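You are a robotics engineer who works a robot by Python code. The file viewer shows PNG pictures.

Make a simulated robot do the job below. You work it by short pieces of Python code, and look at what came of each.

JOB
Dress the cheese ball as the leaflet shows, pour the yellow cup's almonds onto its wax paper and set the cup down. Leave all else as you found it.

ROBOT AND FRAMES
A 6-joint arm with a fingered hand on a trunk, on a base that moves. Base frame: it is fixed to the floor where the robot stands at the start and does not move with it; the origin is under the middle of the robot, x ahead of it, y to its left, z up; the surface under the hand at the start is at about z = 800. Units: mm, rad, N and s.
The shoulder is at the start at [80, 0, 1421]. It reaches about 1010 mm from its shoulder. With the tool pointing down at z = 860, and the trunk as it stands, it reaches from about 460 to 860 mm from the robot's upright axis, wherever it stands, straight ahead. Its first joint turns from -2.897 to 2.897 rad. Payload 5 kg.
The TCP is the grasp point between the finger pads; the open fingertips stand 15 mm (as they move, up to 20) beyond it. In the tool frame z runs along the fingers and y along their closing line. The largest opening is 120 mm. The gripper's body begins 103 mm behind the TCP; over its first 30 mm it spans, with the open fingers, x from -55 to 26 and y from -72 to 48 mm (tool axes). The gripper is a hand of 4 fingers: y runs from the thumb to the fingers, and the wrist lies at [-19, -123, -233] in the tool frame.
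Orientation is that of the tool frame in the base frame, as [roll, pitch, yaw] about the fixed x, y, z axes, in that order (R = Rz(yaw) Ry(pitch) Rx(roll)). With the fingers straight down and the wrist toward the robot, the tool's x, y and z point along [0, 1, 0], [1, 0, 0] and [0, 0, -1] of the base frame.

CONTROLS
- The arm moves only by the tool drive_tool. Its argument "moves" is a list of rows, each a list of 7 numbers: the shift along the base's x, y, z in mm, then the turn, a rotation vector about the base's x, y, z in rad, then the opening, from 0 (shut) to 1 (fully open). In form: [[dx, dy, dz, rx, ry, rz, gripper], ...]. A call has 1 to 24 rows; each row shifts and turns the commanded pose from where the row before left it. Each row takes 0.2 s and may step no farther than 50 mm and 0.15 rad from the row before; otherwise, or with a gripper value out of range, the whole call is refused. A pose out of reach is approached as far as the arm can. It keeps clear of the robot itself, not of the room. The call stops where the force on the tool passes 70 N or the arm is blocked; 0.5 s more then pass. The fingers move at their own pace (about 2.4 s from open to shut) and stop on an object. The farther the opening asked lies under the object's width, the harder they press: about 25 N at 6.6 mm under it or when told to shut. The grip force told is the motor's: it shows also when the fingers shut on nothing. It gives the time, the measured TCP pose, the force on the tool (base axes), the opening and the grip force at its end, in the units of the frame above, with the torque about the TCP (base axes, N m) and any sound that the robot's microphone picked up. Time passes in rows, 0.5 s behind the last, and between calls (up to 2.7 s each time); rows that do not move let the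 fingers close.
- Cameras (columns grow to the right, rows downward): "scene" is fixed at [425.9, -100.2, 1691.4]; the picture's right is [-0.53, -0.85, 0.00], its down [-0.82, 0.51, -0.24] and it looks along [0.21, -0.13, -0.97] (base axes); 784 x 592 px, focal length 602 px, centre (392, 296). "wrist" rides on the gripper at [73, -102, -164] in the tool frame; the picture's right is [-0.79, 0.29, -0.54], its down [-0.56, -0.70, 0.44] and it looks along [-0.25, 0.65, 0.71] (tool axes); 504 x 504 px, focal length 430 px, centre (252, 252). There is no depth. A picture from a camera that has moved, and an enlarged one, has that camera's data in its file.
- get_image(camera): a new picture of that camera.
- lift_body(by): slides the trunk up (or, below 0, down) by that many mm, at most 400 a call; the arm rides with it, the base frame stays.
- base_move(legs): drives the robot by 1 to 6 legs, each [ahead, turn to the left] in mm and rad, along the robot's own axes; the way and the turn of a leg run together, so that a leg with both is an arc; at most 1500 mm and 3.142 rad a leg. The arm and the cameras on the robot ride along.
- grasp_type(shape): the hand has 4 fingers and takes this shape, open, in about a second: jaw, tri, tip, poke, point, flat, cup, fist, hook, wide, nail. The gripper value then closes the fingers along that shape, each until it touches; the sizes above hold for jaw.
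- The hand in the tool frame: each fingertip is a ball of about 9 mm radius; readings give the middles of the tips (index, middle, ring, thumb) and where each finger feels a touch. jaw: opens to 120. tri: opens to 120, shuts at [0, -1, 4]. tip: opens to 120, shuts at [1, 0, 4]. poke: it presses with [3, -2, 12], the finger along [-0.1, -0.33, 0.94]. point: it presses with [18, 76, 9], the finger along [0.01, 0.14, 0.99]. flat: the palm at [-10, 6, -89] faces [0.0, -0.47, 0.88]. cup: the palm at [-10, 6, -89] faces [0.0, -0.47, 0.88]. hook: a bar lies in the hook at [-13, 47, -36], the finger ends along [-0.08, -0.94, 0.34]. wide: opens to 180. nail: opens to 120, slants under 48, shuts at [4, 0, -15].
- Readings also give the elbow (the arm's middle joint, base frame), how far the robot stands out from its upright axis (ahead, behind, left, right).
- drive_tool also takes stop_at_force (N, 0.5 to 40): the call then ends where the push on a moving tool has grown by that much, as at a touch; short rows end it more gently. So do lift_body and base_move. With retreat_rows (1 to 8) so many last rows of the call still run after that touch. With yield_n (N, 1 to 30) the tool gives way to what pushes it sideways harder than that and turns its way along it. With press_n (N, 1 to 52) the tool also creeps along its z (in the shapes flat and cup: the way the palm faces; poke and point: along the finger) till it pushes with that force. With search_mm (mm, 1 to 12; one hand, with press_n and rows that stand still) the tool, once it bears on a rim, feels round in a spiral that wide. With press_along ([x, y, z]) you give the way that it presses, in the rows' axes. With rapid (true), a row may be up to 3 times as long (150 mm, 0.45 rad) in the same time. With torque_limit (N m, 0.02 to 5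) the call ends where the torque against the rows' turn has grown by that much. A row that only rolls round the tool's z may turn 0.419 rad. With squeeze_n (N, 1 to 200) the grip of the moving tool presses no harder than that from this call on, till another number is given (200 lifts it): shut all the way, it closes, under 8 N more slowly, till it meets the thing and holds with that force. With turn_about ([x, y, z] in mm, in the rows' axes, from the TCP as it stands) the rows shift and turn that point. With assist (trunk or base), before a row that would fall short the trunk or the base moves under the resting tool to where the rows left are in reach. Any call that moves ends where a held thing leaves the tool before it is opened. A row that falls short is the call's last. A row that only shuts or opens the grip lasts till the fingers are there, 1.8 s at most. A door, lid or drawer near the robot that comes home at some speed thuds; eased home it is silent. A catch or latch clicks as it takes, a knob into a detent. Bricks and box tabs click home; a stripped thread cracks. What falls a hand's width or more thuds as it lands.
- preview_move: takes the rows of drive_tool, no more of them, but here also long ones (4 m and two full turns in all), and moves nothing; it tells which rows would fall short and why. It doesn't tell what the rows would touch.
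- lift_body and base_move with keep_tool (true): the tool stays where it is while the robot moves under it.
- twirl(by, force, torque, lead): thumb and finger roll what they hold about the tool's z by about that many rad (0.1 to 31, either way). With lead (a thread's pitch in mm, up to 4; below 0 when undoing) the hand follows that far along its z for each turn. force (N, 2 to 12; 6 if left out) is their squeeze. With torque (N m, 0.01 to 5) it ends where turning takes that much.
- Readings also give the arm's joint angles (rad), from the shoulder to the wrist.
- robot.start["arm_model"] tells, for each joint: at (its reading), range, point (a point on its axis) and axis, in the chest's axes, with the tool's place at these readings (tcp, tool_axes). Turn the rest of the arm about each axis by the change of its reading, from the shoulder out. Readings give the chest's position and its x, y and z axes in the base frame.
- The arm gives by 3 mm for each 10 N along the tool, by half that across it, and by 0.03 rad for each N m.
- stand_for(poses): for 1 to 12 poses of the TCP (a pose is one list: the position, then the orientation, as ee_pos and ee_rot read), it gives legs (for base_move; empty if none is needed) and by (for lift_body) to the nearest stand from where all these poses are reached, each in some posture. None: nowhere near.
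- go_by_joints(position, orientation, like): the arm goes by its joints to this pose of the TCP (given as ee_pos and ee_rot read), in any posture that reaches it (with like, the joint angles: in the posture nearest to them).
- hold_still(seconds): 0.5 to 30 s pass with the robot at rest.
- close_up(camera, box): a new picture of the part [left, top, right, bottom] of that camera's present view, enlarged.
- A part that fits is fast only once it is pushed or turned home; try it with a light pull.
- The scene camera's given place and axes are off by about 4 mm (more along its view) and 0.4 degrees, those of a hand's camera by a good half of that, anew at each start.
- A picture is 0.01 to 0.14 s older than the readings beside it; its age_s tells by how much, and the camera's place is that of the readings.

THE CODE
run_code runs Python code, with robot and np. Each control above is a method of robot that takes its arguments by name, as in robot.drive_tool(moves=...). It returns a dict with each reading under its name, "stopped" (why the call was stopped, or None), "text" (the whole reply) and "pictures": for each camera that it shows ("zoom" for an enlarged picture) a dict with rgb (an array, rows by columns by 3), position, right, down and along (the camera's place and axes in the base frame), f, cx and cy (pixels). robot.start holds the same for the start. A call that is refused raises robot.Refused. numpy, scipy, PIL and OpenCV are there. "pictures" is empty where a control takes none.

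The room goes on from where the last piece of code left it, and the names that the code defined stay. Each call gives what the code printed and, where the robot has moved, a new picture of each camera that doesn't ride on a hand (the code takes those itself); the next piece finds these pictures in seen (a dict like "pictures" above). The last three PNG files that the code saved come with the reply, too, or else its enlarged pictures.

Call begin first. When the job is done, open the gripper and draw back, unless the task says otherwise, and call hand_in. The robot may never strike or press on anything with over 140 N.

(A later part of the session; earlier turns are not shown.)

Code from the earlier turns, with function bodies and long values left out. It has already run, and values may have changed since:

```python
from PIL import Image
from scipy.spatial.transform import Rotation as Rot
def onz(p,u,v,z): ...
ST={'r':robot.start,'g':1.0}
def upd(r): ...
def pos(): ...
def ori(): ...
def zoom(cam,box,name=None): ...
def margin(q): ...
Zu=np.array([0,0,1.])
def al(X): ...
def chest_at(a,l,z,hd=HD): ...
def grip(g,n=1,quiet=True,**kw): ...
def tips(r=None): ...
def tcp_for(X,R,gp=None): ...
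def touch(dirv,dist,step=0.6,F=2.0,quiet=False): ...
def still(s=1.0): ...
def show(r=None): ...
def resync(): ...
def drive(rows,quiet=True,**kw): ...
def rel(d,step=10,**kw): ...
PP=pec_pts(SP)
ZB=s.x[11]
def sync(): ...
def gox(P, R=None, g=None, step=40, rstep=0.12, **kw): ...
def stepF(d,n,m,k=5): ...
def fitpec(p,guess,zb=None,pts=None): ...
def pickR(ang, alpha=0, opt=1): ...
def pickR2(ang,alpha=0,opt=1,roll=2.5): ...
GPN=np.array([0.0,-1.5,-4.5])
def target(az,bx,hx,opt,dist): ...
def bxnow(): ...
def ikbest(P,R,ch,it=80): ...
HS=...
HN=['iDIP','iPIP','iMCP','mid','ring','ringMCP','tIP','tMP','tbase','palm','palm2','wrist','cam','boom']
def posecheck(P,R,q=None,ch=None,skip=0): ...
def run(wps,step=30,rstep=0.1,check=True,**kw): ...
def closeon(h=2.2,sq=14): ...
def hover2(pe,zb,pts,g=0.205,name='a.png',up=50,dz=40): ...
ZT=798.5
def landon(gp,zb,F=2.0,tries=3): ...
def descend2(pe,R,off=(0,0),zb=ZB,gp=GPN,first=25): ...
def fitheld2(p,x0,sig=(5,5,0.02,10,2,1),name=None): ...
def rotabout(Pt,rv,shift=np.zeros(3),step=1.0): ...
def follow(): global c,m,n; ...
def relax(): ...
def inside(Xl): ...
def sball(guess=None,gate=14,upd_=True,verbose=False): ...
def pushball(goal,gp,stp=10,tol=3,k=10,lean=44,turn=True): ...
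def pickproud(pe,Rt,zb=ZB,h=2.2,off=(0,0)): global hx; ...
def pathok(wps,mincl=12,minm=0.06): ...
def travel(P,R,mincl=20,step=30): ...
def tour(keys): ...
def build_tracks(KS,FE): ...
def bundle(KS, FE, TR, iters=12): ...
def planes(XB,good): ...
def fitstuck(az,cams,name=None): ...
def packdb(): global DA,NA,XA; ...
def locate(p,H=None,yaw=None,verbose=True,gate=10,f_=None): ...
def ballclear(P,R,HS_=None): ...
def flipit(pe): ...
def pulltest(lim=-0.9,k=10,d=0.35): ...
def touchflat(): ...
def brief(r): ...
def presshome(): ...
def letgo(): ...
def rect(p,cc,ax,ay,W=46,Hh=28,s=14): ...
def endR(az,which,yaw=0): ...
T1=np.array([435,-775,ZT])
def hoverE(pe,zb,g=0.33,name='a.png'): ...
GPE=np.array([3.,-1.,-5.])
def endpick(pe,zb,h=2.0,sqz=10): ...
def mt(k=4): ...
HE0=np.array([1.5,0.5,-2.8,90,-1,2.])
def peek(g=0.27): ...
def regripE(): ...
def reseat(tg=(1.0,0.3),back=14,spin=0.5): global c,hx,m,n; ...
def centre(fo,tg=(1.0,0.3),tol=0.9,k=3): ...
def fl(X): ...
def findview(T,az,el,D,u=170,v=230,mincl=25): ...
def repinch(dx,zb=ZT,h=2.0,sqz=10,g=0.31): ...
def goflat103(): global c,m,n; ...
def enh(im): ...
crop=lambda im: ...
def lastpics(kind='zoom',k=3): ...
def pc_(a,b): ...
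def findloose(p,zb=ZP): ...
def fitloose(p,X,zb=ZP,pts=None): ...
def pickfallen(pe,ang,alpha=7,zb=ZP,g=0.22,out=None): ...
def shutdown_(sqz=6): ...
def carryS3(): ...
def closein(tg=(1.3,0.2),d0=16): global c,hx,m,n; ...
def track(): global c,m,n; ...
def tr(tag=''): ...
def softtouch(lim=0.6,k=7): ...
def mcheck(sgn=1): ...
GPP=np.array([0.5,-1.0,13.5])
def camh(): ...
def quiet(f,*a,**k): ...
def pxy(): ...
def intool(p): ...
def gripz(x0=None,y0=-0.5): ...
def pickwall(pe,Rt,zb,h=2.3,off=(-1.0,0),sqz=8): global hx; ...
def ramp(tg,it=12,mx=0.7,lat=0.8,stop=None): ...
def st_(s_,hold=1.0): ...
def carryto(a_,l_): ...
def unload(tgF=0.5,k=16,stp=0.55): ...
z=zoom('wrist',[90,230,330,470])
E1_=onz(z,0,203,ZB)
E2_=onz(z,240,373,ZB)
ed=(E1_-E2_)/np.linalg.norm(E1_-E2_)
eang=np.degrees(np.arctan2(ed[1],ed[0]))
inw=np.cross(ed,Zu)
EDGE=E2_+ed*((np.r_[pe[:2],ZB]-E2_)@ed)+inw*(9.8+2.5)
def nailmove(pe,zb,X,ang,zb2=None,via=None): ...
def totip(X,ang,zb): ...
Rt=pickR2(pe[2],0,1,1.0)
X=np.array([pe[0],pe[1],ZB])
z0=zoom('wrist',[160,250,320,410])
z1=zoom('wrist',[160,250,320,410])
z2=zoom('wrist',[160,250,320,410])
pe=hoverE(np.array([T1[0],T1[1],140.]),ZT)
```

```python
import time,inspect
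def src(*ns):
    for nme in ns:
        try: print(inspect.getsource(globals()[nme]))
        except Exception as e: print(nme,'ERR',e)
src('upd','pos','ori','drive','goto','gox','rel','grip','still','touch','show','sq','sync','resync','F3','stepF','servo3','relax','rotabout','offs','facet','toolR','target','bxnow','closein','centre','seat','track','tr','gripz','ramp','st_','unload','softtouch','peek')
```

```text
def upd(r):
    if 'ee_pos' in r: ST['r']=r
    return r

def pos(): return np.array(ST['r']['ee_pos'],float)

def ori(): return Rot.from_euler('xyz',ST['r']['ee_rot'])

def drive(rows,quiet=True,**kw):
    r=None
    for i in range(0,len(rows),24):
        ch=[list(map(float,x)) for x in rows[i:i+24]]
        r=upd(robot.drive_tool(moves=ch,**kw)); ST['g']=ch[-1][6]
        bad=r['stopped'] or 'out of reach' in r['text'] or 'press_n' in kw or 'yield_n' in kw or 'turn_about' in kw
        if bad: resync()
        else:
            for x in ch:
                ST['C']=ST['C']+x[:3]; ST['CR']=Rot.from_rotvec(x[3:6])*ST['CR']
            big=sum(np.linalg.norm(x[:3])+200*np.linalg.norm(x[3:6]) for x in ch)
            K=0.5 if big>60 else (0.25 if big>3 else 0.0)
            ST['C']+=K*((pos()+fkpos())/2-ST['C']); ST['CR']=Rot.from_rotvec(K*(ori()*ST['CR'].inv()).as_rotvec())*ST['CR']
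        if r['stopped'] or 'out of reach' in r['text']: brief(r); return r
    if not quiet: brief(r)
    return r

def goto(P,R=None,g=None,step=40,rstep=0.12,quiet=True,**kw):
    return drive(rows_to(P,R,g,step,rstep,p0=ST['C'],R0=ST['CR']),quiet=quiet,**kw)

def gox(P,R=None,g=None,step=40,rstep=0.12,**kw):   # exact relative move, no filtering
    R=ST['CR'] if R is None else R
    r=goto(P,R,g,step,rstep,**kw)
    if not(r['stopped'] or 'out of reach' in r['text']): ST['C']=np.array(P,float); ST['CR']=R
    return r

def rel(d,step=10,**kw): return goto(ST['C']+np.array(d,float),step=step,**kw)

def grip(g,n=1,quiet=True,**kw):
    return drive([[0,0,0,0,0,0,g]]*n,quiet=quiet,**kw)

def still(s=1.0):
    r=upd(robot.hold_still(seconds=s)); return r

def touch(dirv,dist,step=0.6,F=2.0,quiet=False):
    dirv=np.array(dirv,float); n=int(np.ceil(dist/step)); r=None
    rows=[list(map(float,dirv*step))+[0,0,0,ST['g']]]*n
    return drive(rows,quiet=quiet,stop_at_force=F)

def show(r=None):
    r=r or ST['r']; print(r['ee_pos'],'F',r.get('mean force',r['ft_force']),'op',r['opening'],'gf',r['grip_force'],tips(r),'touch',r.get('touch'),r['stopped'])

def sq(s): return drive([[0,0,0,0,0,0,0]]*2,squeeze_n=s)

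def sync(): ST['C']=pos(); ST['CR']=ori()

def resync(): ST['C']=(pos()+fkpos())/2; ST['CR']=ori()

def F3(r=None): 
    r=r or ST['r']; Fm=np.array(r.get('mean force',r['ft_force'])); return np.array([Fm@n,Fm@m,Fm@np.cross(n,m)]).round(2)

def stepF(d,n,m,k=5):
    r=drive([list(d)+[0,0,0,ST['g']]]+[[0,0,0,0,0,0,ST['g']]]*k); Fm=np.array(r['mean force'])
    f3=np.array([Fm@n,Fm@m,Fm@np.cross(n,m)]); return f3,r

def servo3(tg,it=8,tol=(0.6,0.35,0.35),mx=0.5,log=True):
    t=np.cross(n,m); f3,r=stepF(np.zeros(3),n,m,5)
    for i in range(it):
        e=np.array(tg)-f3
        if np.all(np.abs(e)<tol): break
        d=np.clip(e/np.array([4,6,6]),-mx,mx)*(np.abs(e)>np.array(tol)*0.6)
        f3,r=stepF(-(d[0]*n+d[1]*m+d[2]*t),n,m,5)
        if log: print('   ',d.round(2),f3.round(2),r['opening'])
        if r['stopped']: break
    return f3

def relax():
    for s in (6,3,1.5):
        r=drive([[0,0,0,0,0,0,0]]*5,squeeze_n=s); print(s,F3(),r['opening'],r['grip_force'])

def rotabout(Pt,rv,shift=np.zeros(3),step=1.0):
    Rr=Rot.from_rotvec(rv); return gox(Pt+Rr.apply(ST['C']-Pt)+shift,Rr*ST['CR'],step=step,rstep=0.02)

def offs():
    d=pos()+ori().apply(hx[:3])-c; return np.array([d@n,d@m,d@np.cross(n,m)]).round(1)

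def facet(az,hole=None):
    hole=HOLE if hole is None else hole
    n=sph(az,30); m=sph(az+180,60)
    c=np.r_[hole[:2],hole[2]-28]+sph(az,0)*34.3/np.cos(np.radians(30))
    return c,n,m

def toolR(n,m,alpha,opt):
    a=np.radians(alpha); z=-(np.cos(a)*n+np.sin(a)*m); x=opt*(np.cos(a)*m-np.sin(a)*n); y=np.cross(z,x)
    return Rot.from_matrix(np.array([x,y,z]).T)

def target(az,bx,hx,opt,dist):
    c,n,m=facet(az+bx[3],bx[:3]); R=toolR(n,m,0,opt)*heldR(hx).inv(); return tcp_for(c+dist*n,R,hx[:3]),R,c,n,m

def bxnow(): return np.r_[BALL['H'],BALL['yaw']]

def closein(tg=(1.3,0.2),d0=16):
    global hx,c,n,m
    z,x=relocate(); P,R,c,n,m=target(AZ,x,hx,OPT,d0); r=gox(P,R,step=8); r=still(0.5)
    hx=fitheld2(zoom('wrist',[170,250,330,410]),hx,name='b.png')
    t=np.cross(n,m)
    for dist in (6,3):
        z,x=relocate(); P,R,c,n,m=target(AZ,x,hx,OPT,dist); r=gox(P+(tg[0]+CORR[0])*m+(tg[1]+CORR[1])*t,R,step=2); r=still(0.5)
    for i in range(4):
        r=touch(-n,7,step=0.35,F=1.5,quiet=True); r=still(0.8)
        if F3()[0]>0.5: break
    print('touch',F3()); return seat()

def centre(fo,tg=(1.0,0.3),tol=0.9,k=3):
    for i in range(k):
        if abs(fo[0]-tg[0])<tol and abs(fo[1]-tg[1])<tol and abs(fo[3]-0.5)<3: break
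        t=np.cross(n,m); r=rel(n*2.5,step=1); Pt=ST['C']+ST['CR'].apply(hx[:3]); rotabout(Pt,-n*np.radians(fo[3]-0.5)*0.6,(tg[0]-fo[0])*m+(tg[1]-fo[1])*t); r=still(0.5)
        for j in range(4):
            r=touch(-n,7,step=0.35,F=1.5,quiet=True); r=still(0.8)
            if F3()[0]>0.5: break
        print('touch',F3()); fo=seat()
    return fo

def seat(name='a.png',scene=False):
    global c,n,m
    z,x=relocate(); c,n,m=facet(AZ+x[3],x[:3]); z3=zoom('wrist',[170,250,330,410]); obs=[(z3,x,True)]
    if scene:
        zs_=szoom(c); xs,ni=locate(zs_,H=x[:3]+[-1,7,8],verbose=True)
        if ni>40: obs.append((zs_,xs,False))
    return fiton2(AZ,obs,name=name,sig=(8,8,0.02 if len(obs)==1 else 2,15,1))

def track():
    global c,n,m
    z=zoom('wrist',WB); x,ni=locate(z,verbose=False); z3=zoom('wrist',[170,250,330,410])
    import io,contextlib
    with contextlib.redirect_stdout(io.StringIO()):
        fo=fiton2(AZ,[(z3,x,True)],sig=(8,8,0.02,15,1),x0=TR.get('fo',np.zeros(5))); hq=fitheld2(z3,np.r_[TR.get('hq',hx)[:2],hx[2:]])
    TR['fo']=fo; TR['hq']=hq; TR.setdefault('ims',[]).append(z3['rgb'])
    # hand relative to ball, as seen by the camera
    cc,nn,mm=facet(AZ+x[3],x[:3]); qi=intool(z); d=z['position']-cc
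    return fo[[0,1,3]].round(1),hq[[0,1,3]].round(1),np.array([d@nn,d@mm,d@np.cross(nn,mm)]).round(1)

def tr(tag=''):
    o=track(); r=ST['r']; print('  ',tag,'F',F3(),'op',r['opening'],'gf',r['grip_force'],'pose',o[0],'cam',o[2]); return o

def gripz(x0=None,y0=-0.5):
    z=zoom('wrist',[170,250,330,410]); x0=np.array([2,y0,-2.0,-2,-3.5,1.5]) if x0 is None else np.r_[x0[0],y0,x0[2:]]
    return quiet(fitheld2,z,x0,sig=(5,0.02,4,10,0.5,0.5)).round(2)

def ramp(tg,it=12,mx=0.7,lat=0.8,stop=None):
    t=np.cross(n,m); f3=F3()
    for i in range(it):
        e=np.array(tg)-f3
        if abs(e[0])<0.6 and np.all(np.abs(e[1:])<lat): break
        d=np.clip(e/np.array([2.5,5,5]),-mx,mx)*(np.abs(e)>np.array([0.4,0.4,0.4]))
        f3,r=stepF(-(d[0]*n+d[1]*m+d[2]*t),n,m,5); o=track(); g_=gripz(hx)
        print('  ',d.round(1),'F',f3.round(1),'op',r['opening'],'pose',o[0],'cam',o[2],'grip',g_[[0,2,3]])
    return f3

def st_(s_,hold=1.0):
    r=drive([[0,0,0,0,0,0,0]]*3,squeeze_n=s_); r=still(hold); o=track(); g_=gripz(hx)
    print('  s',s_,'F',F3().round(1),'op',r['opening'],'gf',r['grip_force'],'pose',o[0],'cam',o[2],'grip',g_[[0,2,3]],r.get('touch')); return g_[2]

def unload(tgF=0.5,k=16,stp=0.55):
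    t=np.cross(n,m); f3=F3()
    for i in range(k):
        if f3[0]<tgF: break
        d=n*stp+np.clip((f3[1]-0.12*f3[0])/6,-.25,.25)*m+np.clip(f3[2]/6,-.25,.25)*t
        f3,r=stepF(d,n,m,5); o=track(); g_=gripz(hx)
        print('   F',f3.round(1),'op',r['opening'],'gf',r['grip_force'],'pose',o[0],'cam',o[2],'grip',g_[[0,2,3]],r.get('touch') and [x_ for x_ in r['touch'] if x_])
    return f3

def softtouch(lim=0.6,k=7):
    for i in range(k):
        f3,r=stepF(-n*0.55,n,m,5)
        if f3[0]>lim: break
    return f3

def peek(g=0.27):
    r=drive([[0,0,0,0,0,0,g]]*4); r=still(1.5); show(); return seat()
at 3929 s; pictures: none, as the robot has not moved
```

```python
z2=endpick(pe,ZT)
hx=fitheld2(z2,np.r_[3,HE0[1:]],name='b.png'); print(ST['r']['touch'],GPE)
```

```text
[434.9, -781.2, 794.0] F [-0.02, 0.13, 0.38] op 38.3 gf 0.0 (array([  3. ,  29.4, -14.3]), array([  2.4, -30.2, -16.6])) touch [None, None, None, [2.8, -30.0, -6.4]] None
[433.5, -781.5, 793.7] F [-0.15, 0.41, 1.72] op 39.5 gf 0.1 (array([  2.2,  28.8, -13.6]), array([  3.5, -30.2, -16.1])) touch [None, None, None, [3.0, -30.1, -5.1]] None
tool point z 798.7173491950292
[435.5, -782.5, 795.2] F [0.03, 0.3, 1.06] op 26.7 gf 6.9 (array([  4.1,  22.2, -13.7]), array([  3.5, -25.1, -16.2])) touch [[2.8, 16.2, -6.2], None, None, [5.3, -17.6, -7.9]] None
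[434.4, -783.0, 797.2] F [0.03, -0.6, 1.7] op 25.2 gf 10.0 (array([  4.1,  22.2, -13.7]), array([  3.5, -25.1, -16.2])) touch [[3.6, 16.2, -5.7], None, None, [4.8, -17.2, -6.1]] None
[434.6, -782.7, 806.6] F [0.08, -0.02, -0.05] op 24.9 gf 9.9 (array([  4.1,  22.2, -13.7]), array([  3.5, -25.1, -16.2])) touch [[3.3, 16.6, -6.3], None, None, [5.0, -17.7, -6.0]] None
held [ 5.7   2.16 -2.8  93.49 -1.03  1.82  0.24] 29 0.07
[[3.3, 16.6, -6.3], None, None, [5.0, -17.7, -6.0]] [ 3. -1. -5.]
at 3947 s; pictures: scene, a.png, b.png
```

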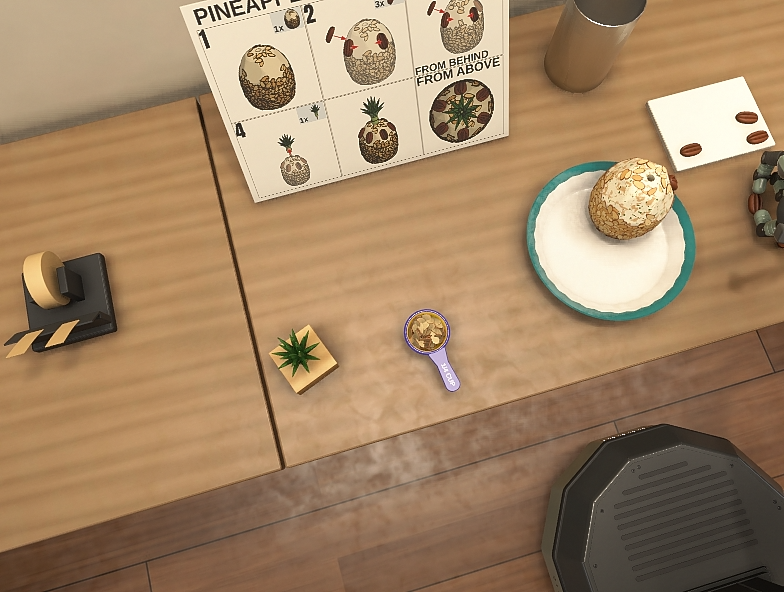

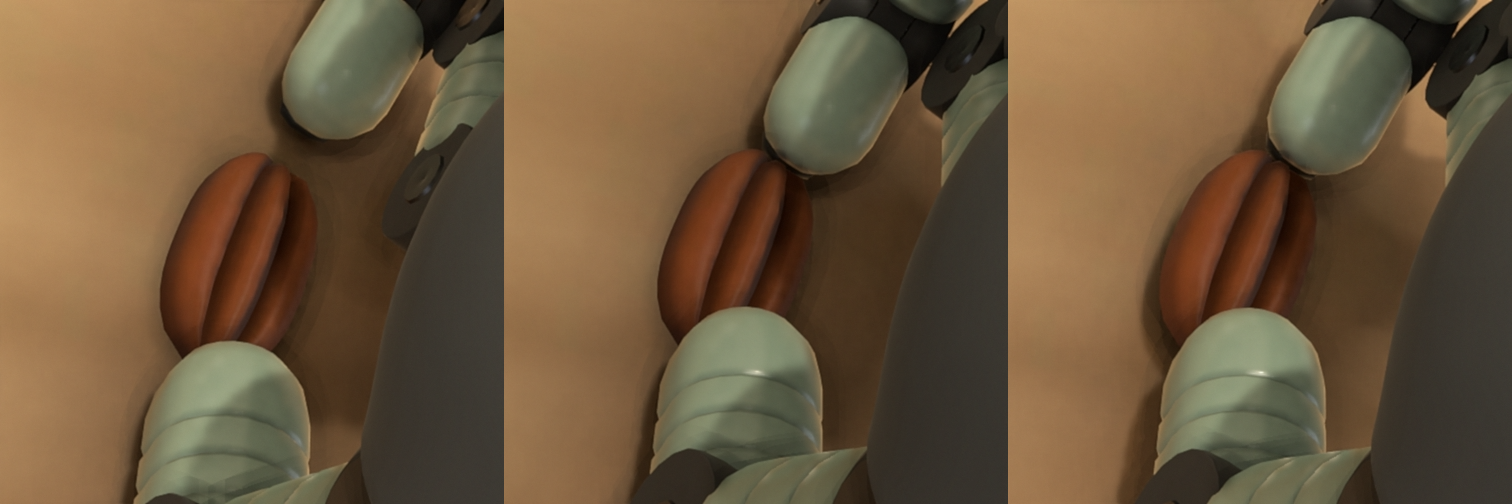

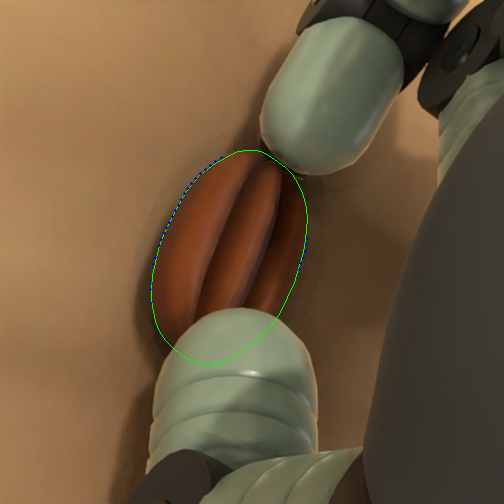

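```python
n=Zu.copy(); m=-ST['CR'].apply([0,1,0]); m[2]=0; m/=np.linalg.norm(m)
def Z_(): return zoom('wrist',[150,230,350,430])['rgb']
def nails():
    ti,tt=tips(); R=ori(); return pos()+R.apply(ti+[0,-6.5,9.0]), pos()+R.apply(tt+[0,6.5,10.8])
r=touch(-n,13,step=0.5,F=1.5,quiet=True); r=still(0.8); show(); print(nails())
ims=[Z_()]
for s_ in (5,1.5): r=drive([[0,0,0,0,0,0,0]]*3,squeeze_n=s_)
r=drive([[0,0,0,0,0,0,0.27]]*3); r=still(0.6); show(); print(nails()); ims.append(Z_())
def pitchE(deg):
    ti,_=tips(); Pt=ST['C']+ST['CR'].apply(ti+[0,-6.5,9.0]); return rotabout(Pt,ST['CR'].apply([1,0,0])*np.radians(deg))
pitchE(16); r=still(0.6); show(); print(nails()); ims.append(Z_())
Image.fromarray(np.hstack(ims)).save('a.png')
```

```text
[435.8, -782.9, 795.8] F [-0.35, 0.11, -0.02] op 24.9 gf 9.9 (array([  4.1,  22.2, -13.7]), array([  4. , -24.9, -15.3])) touch [[2.9, 15.8, -5.6], None, None, [6.4, -17.8, -5.3]] None
(array([ 450.588, -789.05 ,  801.175]), array([ 423.358, -768.578,  799.658]))
[435.8, -782.8, 795.8] F [0.11, -0.02, 0.11] op 33.0 gf 0.1 (array([  3.3,  26.5, -14.5]), array([  3.1, -26. , -16.2])) touch None None
(array([ 453.5  , -792.173,  802.126]), array([ 421.901, -768.525,  800.499]))
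[434.2, -783.2, 803.5] F [0.14, 0.03, 0.07] op 33.0 gf 0.1 (array([  3.3,  26.5, -14.5]), array([  3.1, -26. , -16.2])) touch None None
(array([ 452.77 , -792.993,  804.133]), array([ 421.856, -770.219,  813.407]))
at 3959 s; pictures: scene, a.png
```

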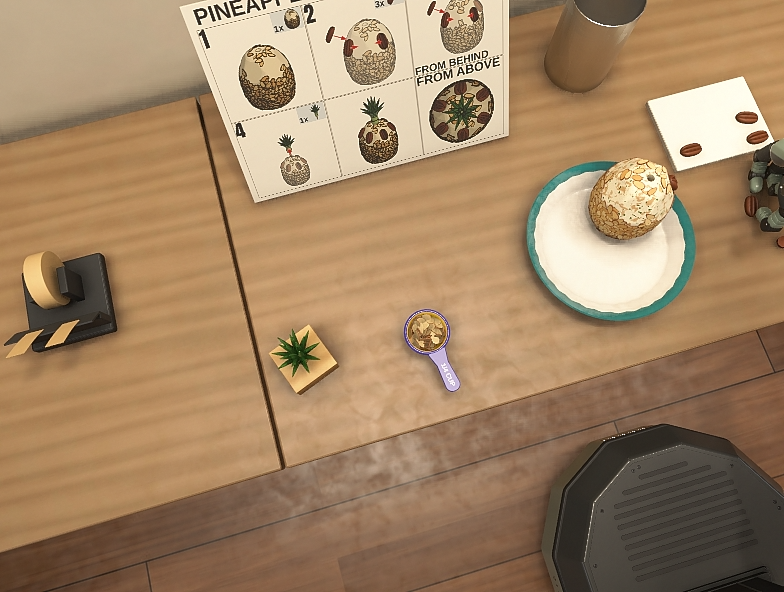

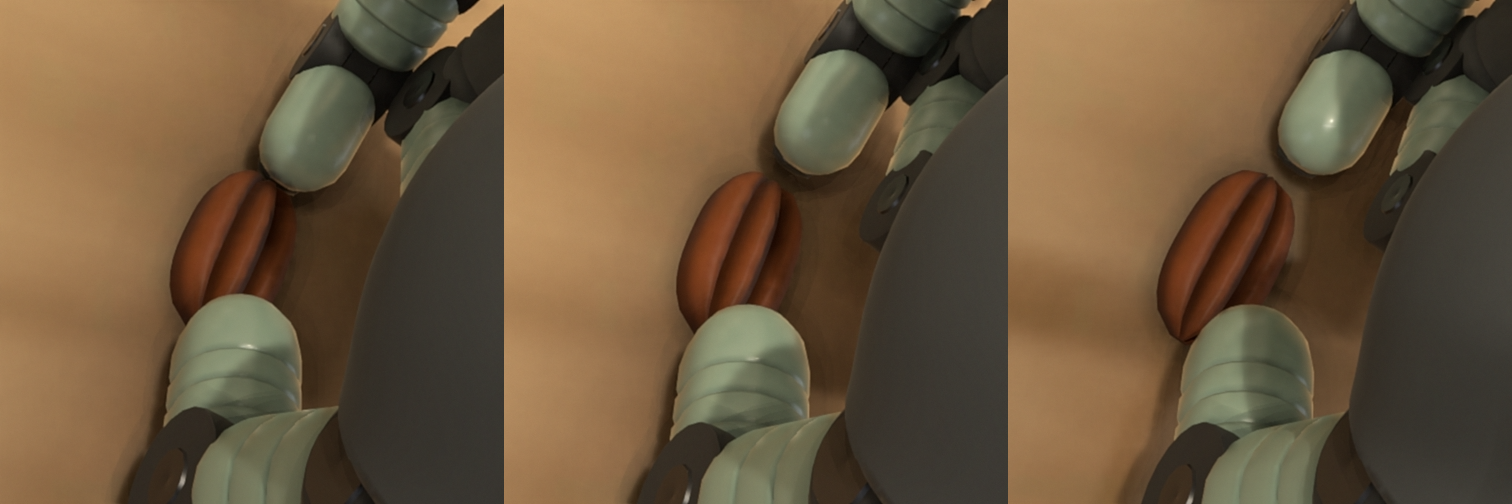

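```python
r=rel([0,0,-2.5],step=0.8); r=still(0.6); show(); print(nails()); ims=[Z_()]
for g_ in (0.23,0.19,0.15):
    yv=ST['CR'].apply([0,1,0]); r=drive([list(yv*2.4)+[0,0,0,g_]]+[[0,0,0,0,0,0,g_]]*4); show(); print(nails())
ims.append(Z_())
for i in range(8):
    f3,r=stepF(-n*0.6,n,m,5); print(f3.round(1),r.get('touch'),nails()[0][2].round(1),nails()[1][2].round(1),r['opening'])
    if f3[0]>4: break
ims.append(Z_()); Image.fromarray(np.hstack(ims)).save('a.png')
```

```text
[435.0, -782.0, 802.4] F [0.22, -0.15, 0.62] op 33.1 gf 0.0 (array([  3.3,  26.5, -14.5]), array([  3.1, -26. , -16.2])) touch [[7.9, 30.7, -6.7], None, None, None] None
(array([ 453.559, -791.812,  803.04 ]), array([ 422.657, -769.022,  812.313]))
[435.6, -783.7, 800.9] F [0.04, 0.01, -0.28] op 28.5 gf 0.0 (array([  3.9,  24.3, -14.8]), array([  3.6, -23.8, -15.4])) touch [[6.6, 29.3, -5.3], None, None, None] None
(array([ 452.861, -791.801,  802.361]), array([ 425.125, -771.478,  809.52 ]))
[437.3, -786.4, 799.6] F [0.29, -0.08, 0.37] op 24.7 gf 1.9 (array([  3.8,  21.1, -14.3]), array([  2.6, -21. , -16.1])) touch [[7.7, 26.0, -6.0], None, None, None] None
(array([ 451.917, -792.646,  801.333]), array([ 428.533, -776.71 ,  808.223]))
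[439.1, -787.8, 799.5] F [-0.53, -0.34, 1.09] op 22.4 gf 1.8 (array([  3.9,  20. , -15.3]), array([  3.1, -19.8, -17.2])) touch [[-0.9, 40.5, -17.1], None, None, None] None
(array([ 453.098, -793.477,  802.496]), array([ 431.754, -778.563,  808.89 ]))
[ 2.5 -0.2  0.2] [[1.1, 40.3, -14.8], None, None, [1.2, -13.5, -6.7]] 802.2 808.7 21.5
[ 2.2 -0.6  0.2] [[0.9, 39.6, -14.8], None, None, [1.1, -13.1, -7.1]] 802.2 808.7 21.5
[4.1 0.3 0.2] [[1.4, 40.2, -14.2], None, None, [1.0, -11.6, -6.7]] 802.1 808.5 21.0
at 3969 s; pictures: scene, a.png
```

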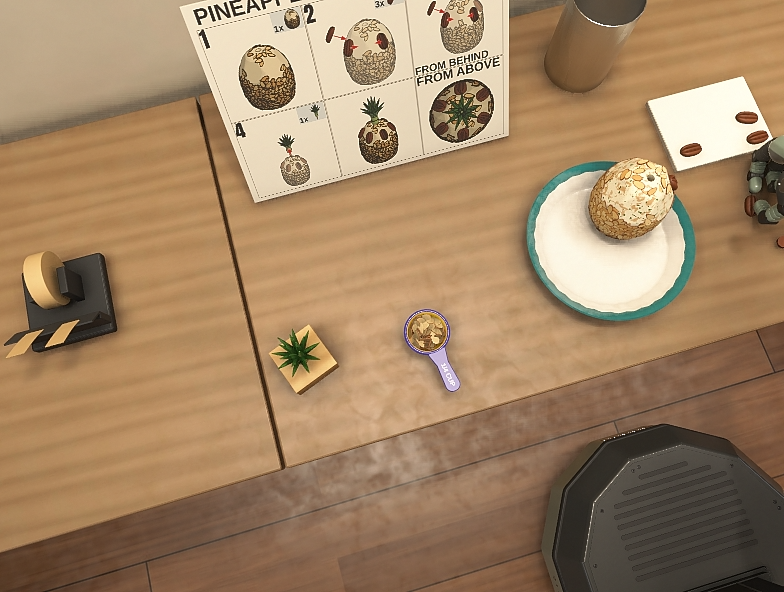

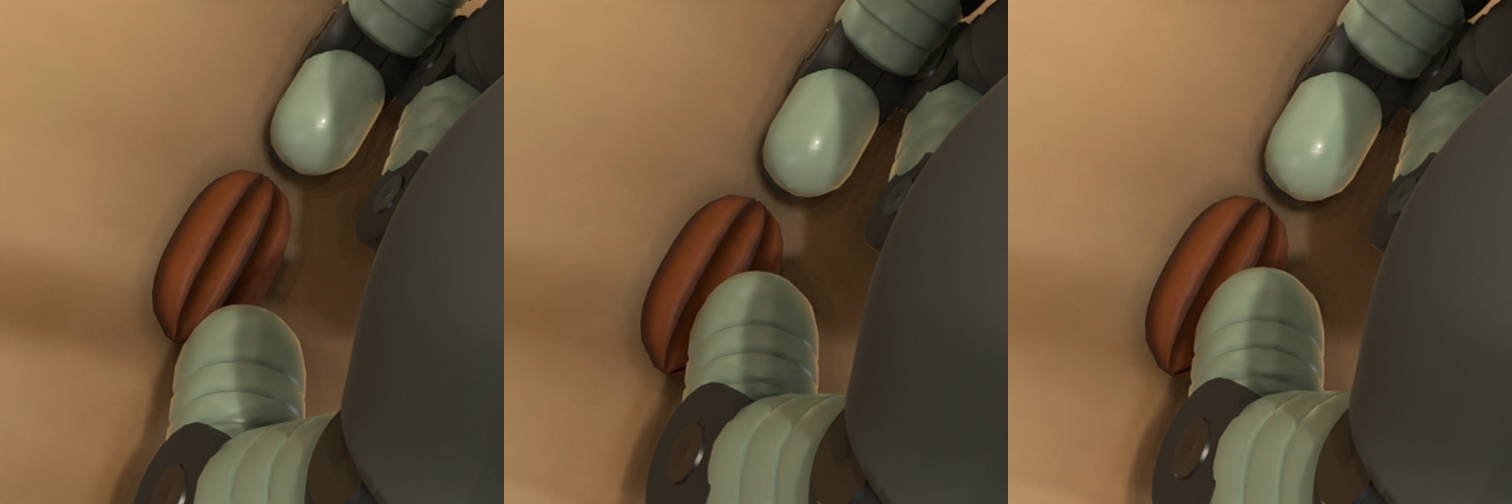

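```python
r=rel([0,0,15],step=3); r=rel([0,0,15],step=6)
pe=hoverE(pe,ZT); z2=endpick(pe,ZT)
hx=fitheld2(z2,np.r_[3,HE0[1:]],name='b.png'); print(ST['r']['touch'])
AZ=103.7; OPT=-1
P,R,c,n,m=target(AZ,bxnow(),hx,OPT,0); print(P,R.as_matrix().round(2),n,m)
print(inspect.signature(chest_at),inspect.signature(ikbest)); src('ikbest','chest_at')
```

```text
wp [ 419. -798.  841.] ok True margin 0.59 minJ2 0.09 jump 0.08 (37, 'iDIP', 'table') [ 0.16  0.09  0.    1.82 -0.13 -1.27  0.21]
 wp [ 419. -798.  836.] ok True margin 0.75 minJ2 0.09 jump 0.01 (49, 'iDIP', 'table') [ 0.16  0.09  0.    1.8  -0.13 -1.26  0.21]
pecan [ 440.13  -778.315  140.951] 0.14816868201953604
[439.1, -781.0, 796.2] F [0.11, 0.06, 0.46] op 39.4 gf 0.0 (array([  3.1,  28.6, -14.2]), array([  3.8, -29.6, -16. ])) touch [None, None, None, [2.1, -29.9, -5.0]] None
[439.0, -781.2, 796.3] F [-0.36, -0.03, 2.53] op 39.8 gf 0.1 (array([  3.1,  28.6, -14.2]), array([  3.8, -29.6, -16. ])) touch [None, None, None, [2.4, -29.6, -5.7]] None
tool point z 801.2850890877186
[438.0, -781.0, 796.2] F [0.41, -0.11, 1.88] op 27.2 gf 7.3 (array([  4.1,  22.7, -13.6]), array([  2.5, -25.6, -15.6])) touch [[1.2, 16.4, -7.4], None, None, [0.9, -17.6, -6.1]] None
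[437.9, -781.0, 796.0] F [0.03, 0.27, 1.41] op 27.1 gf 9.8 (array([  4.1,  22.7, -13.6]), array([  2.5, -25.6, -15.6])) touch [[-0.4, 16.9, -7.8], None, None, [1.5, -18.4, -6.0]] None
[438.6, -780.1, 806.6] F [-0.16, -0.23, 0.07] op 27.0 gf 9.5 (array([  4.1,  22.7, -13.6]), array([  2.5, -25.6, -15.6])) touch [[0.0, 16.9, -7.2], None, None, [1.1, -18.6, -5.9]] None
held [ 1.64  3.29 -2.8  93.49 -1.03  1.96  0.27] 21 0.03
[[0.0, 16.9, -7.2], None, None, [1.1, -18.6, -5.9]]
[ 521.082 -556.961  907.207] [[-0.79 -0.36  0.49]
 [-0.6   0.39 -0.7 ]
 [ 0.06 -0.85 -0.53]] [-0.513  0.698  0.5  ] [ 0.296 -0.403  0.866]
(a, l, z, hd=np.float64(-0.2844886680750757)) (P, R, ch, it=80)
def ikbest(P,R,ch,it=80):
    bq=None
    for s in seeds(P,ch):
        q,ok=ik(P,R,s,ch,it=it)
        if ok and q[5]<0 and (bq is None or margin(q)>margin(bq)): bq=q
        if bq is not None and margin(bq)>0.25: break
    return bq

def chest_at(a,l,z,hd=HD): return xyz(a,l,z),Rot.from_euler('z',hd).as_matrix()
at 3992 s; pictures: scene, a.png, b.png
```

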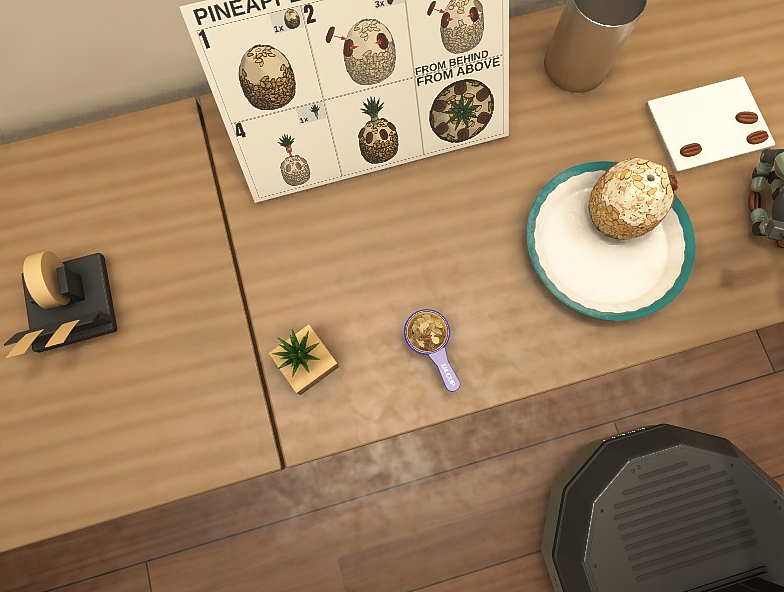

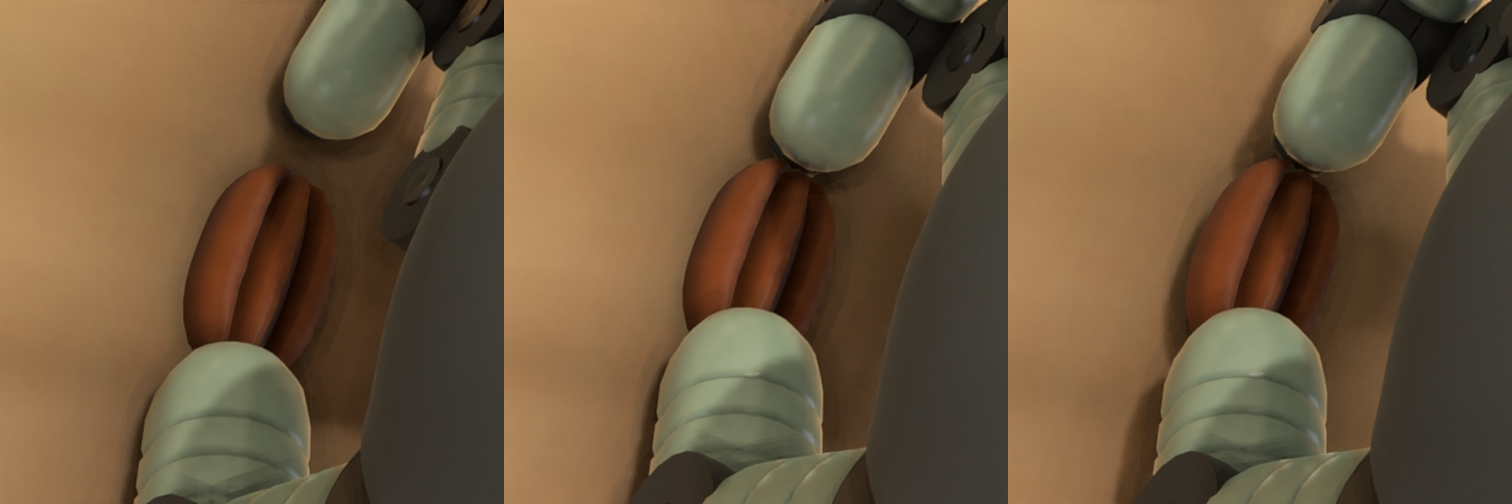

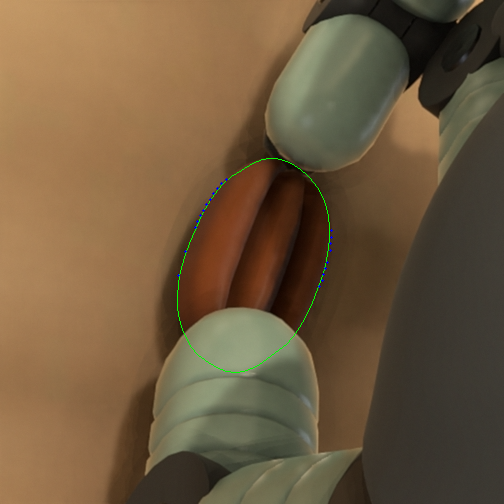

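```python
z2=repinch(-2.8)
hx=fitheld2(z2,np.r_[3,HE0[1:]],name='b.png'); print(ST['r']['touch'])
P,R,c,n,m=target(AZ,bxnow(),hx,OPT,0)
for a_,z_ in ((16,1500),(16,1440),(16,1380),(-30,1440),(50,1500)):
    ch=chest_at(a_,-555,z_); out=[]
    for ph in (0,16,22):
        Rp=R*Rot.from_euler('x',ph,degrees=True); q=ikbest(P,Rp,ch); out.append(None if q is None else (round(margin(q),2),posecheck(P,Rp,q,ch,skip=4)))
    print(a_,z_,out)
print(list(zip(HN,HS)))
```

```text
tool point z 799.3815350041195
[436.3, -782.2, 796.5] F [-0.1, 0.4, 1.8] op 26.9 gf 6.9 (array([  3.5,  21.4, -15. ]), array([  4.4, -24.9, -16.2])) touch [[3.1, 16.8, -7.9], None, None, [4.4, -18.3, -7.2]] None
[436.4, -782.2, 796.8] F [0.46, 0.25, 2.23] op 25.8 gf 9.9 (array([  4.6,  21.6, -14.7]), array([  3.1, -25.3, -16.3])) touch [[3.8, 17.1, -6.0], None, None, [4.4, -17.8, -7.5]] None
[438.1, -782.6, 805.8] F [-0.07, -0.12, -0.13] op 25.5 gf 10.2 (array([  4.6,  21.6, -14.7]), array([  3.1, -25.3, -16.3])) touch [[3.1, 16.7, -6.4], None, None, [3.8, -18.4, -7.0]] None
held [ 4.98  2.9  -2.8  92.1  -1.05  1.97  0.23] 21 0.04
[[3.1, 16.7, -6.4], None, None, [3.8, -18.4, -7.0]]
16 1500 [(0.47, (17, 'tIP', 'ball')), (0.61, (22, 'tIP', 'ball')), (0.65, (24, 'tIP', 'ball'))]
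16 1440 [(0.31, (17, 'tIP', 'ball')), (0.46, (22, 'tIP', 'ball')), (0.51, (24, 'tIP', 'ball'))]
16 1380 [(0.16, (17, 'tIP', 'ball')), (0.32, (22, 'tIP', 'ball')), (0.39, (24, 'tIP', 'ball'))]
-30 1440 [(0.39, (17, 'tIP', 'ball')), (0.54, (22, 'tIP', 'ball')), (0.59, (24, 'tIP', 'ball'))]
50 1500 [(0.42, (17, 'tIP', 'ball')), (0.55, (22, 'tIP', 'ball')), (0.59, (24, 'tIP', 'ball'))]
[('iDIP', array([  3.,  45., -25.,  12.])), ('iPIP', array([  5.,  55., -55.,  14.])), ('iMCP', array([  0.,  35., -95.,  22.])), ('mid', array([-14.,  25., -42.,  14.])), ('ring', array([-37.,  28., -44.,  13.])), ('ringMCP', array([-35.,  35., -85.,  20.])), ('tIP', array([  2., -48., -27.,  13.])), ('tMP', array([  0., -50., -60.,  18.])), ('tbase', array([  -5.,  -50., -100.,   28.])), ('palm', array([ -15.,  -10., -130.,   45.])), ('palm2', array([ -17.,  -60., -170.,   45.])), ('wrist', array([ -19., -123., -233.,   62.])), ('cam', array([  73., -102., -164.,   28.])), ('boom', array([  35., -105., -190.,   15.]))]
at 4011 s; pictures: scene, a.png, b.png
```

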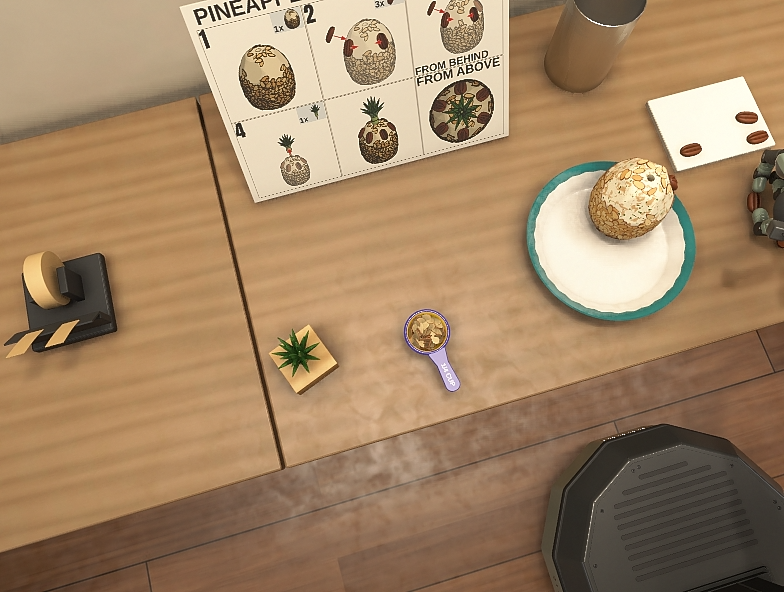

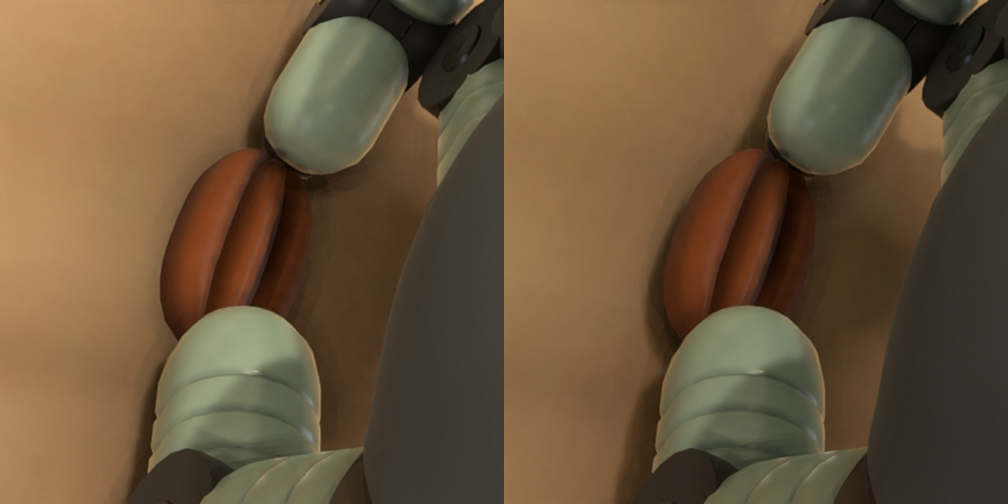

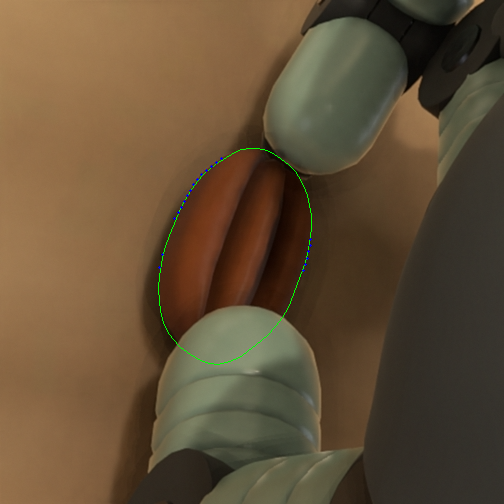

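```python
goflat103()
CORR=np.array([0.,0.]); TR={}
fo=closein((2.5,0.2)); show()
```

```text
wp [ 437. -782.  866.] ok True margin 0.70 minJ2 0.09 jump 0.06 (39, 'tIP', 'table') [ 0.09  0.11  0.    1.86 -0.2  -1.31  0.3 ]
 wp [ 339. -766.  880.] ok True margin 0.44 minJ2 -0.07 jump 0.06 (82, 'tIP', 'table') [ 0.09 -0.07  0.    2.12 -0.29 -1.47  0.44]
 wp [ 367. -597.  900.] ok True margin 0.35 minJ2 -0.13 jump 0.07 (67, 'iDIP', 'ball') [-0.15 -0.1   0.    2.21  0.07 -1.47 -0.24]
 wp [ 465. -407.  915.] ok True margin 0.37 minJ2 -0.08 jump 0.06 (59, 'iDIP', 'ball') [-0.55  0.17  0.    1.93  0.06 -1.42 -0.51]
[463.6, -407.8, 916.3] F [-0.3, 0.6, 0.2] op 25.5 gf 9.3 (array([  4.6,  21.6, -14.7]), array([  3.2, -24.3, -15.5])) touch [[3.8, 17.4, -5.9], None, None, [5.0, -18.4, -6.9]] None
[  18.224 -558.639    0.   ]
chest z 1499.8 None
[465.0, -407.5, 916.4] F [-0.2, 0.2, 0.0] op 25.4 gf 10.4 (array([  4.6,  21.6, -14.7]), array([  3.5, -25.5, -16.1])) touch [[4.5, 16.5, -6.6], None, None, [3.3, -18.1, -6.3]] None
 wp [ 483. -490.  947.] ok True margin 0.28 minJ2 0.13 jump 0.09 (75, 'iDIP', 'plate') [-0.67  0.38  0.    1.41 -0.37 -1.72 -1.9 ]
 wp [ 493. -513.  937.] ok True margin 0.30 minJ2 0.38 jump 0.02 (67, 'iDIP', 'ball') [-0.62  0.38  0.    1.38 -0.36 -1.68 -1.93]
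[493.3, -513.5, 935.6] F [-0.03, -0.05, -0.27] op 25.3 gf 10.4 (array([  4.6,  21.6, -14.7]), array([  2.2, -23.4, -16. ])) touch [[4.5, 16.6, -6.2], None, None, [4.2, -17.9, -5.7]] None
locate [ 537.8 -587.   931.8   22.4] inliers 2118 of 2327 med 0.23
held [ 5.64  2.99 -2.8  90.82 -1.11  2.03  0.06] 35 0.03
locate [ 539.5 -587.1  932.1   22.3] inliers 1893 of 2209 med 0.24
locate [ 539.  -587.5  932.    22.4] inliers 1861 of 2184 med 0.24
touch [ 0.54 -0.33 -0.12]
locate [ 539.  -587.2  932.    22.5] inliers 1826 of 2134 med 0.24
on flat m,t,n,spin,pitch [ 4.3  1.2 -0.  -0.8  0.1  0. ] [36] 0.04
[525.6, -555.4, 906.6] F [-0.47, 0.44, -0.02] op 24.8 gf 9.9 (array([  4.6,  21.6, -14.7]), array([  2.7, -25.6, -16.4])) touch [[4.2, 16.0, -6.1], None, None, [4.0, -18.2, -6.5]] None
at 4043 s; pictures: scene, b.png, a.png
```

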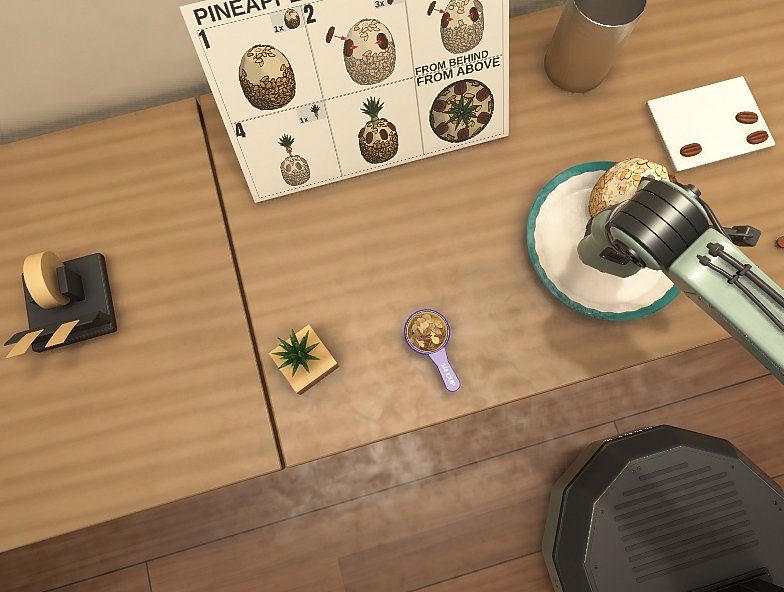

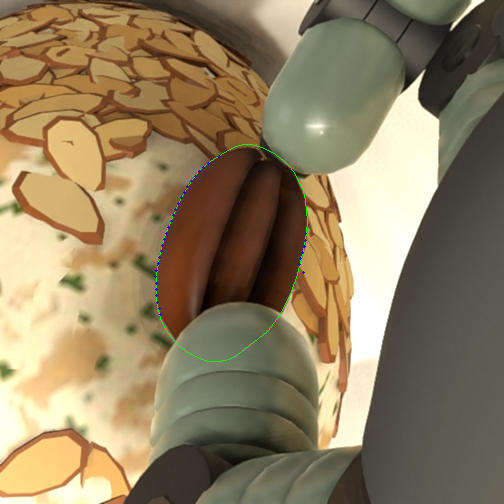

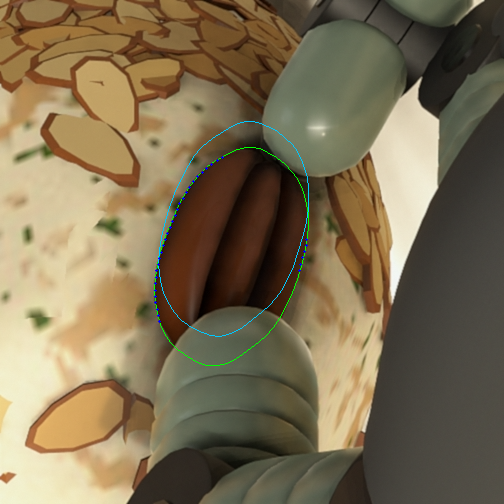

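```python
TR={'fo':fo,'hq':hx}
f3=softtouch(0.9,4); print(f3); o=tr('touch')
for s_ in (5,1.5): r=drive([[0,0,0,0,0,0,0]]*3,squeeze_n=s_)
o=tr('relaxed')
def nl():
    ti,tt=tips(); R=ori(); t=np.cross(n,m); out=[]
    for v in (ti+[0,-6.5,9.0],tt+[0,6.5,10.8]):
        d=pos()+R.apply(v)-c; out.append(np.array([d@n,d@m,d@t]).round(1))
    return out
print(nl())
r=drive([[0,0,0,0,0,0,0.26]]*3); r=still(0.8); o=tr('open'); show(); print(nl())
Image.fromarray(np.hstack(TR['ims'][-3:])).save('a.png')
```

```text
[ 2.935  1.562 -1.153]
   touch F [ 2.93  1.56 -1.15] op 24.8 gf 10.0 pose [ 4.4  1.1 -0.8] cam [158.2 113.4 -60.1]
   relaxed F [ 2.01  0.85 -0.63] op 27.5 gf 1.8 pose [ 4.5  1.1 -0.3] cam [157.4 113.  -60.2]
[array([  1.6, -11.5,   3. ]), array([ 0.4, 23.5,  4.3])]
   open F [-0.05  0.22  0.06] op 31.2 gf 0.0 pose [ 4.5  1.1 -0.3] cam [156.8 113.3 -60. ]
[525.4, -557.1, 905.0] F [0.14, -0.09, 0.16] op 31.2 gf 0.0 (array([  4.1,  24.7, -14.3]), array([  2.8, -25.4, -17.1])) touch [None, None, None, [5.0, -19.1, -7.7]] None
[array([  0.2, -13.4,   2.6]), array([-0.1, 23.7,  4.4])]
at 4049 s; pictures: scene, a.png
```

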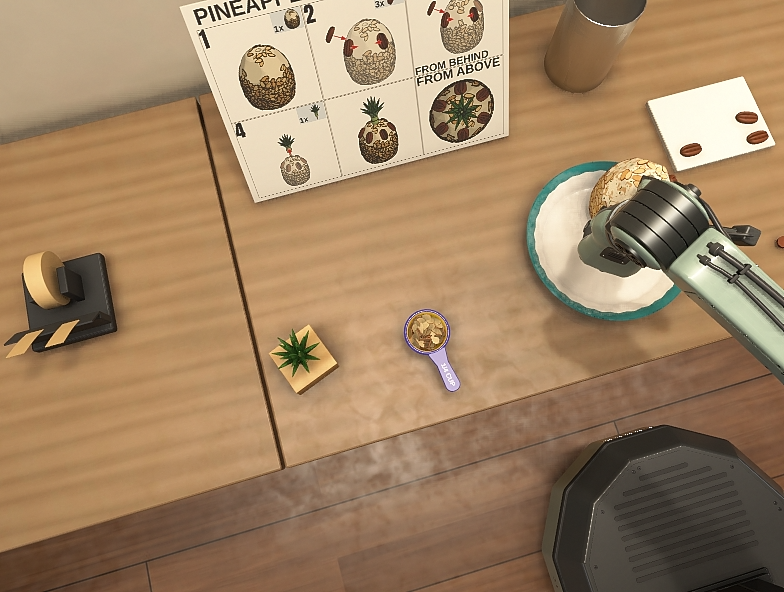

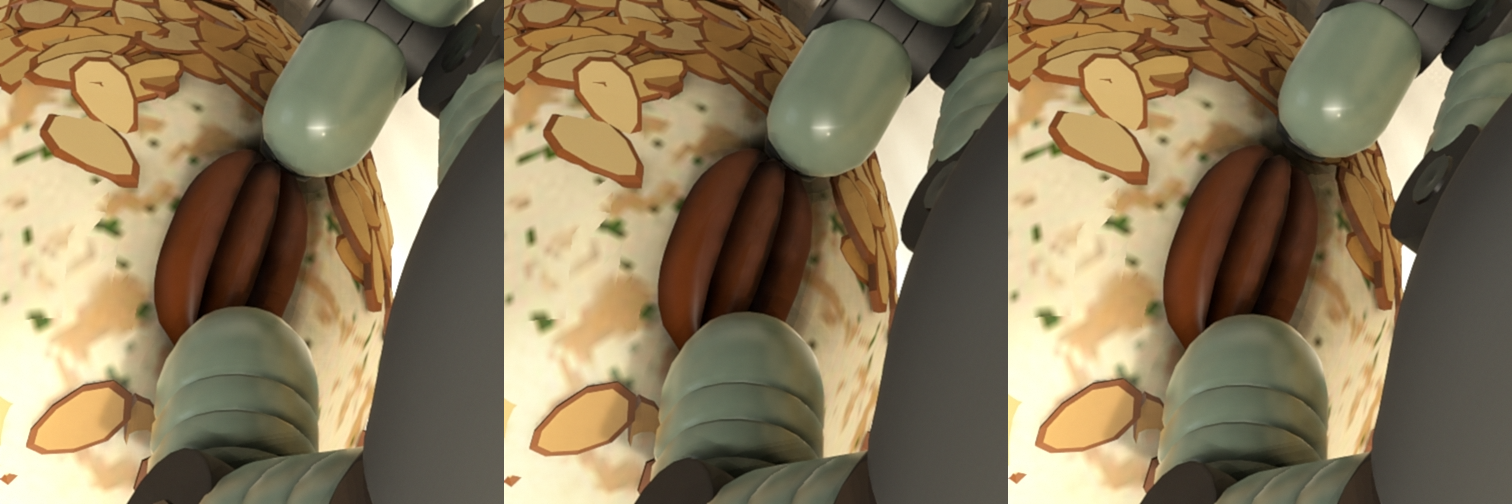

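```python
r=drive([[0,0,0,0,0,0,0.30]]*3); r=still(1.5); o=tr('open2'); show(); print(nl())
r=still(5); o=tr('later')
Image.fromarray(np.hstack(TR['ims'][-2:])).save('a.png')
```

```text
open2 F [ 0.05  0.06 -0.14] op 35.9 gf 0.0 pose [ 4.6  1.1 -0.2] cam [156.8 113.1 -60. ]
[525.4, -557.0, 904.9] F [-0.12, -0.07, 0.08] op 35.9 gf 0.0 (array([  3.5,  27.4, -14.1]), array([  2.3, -29.5, -17. ])) touch None None
[array([  0.2, -16.2,   3.2]), array([-0.3, 27.6,  5. ])]
   later F [ 0.11 -0.1  -0.02] op 35.9 gf 0.0 pose [ 4.6  1.1 -0.3] cam [156.8 113.1 -59.9]
at 4057 s; pictures: scene, a.png
```

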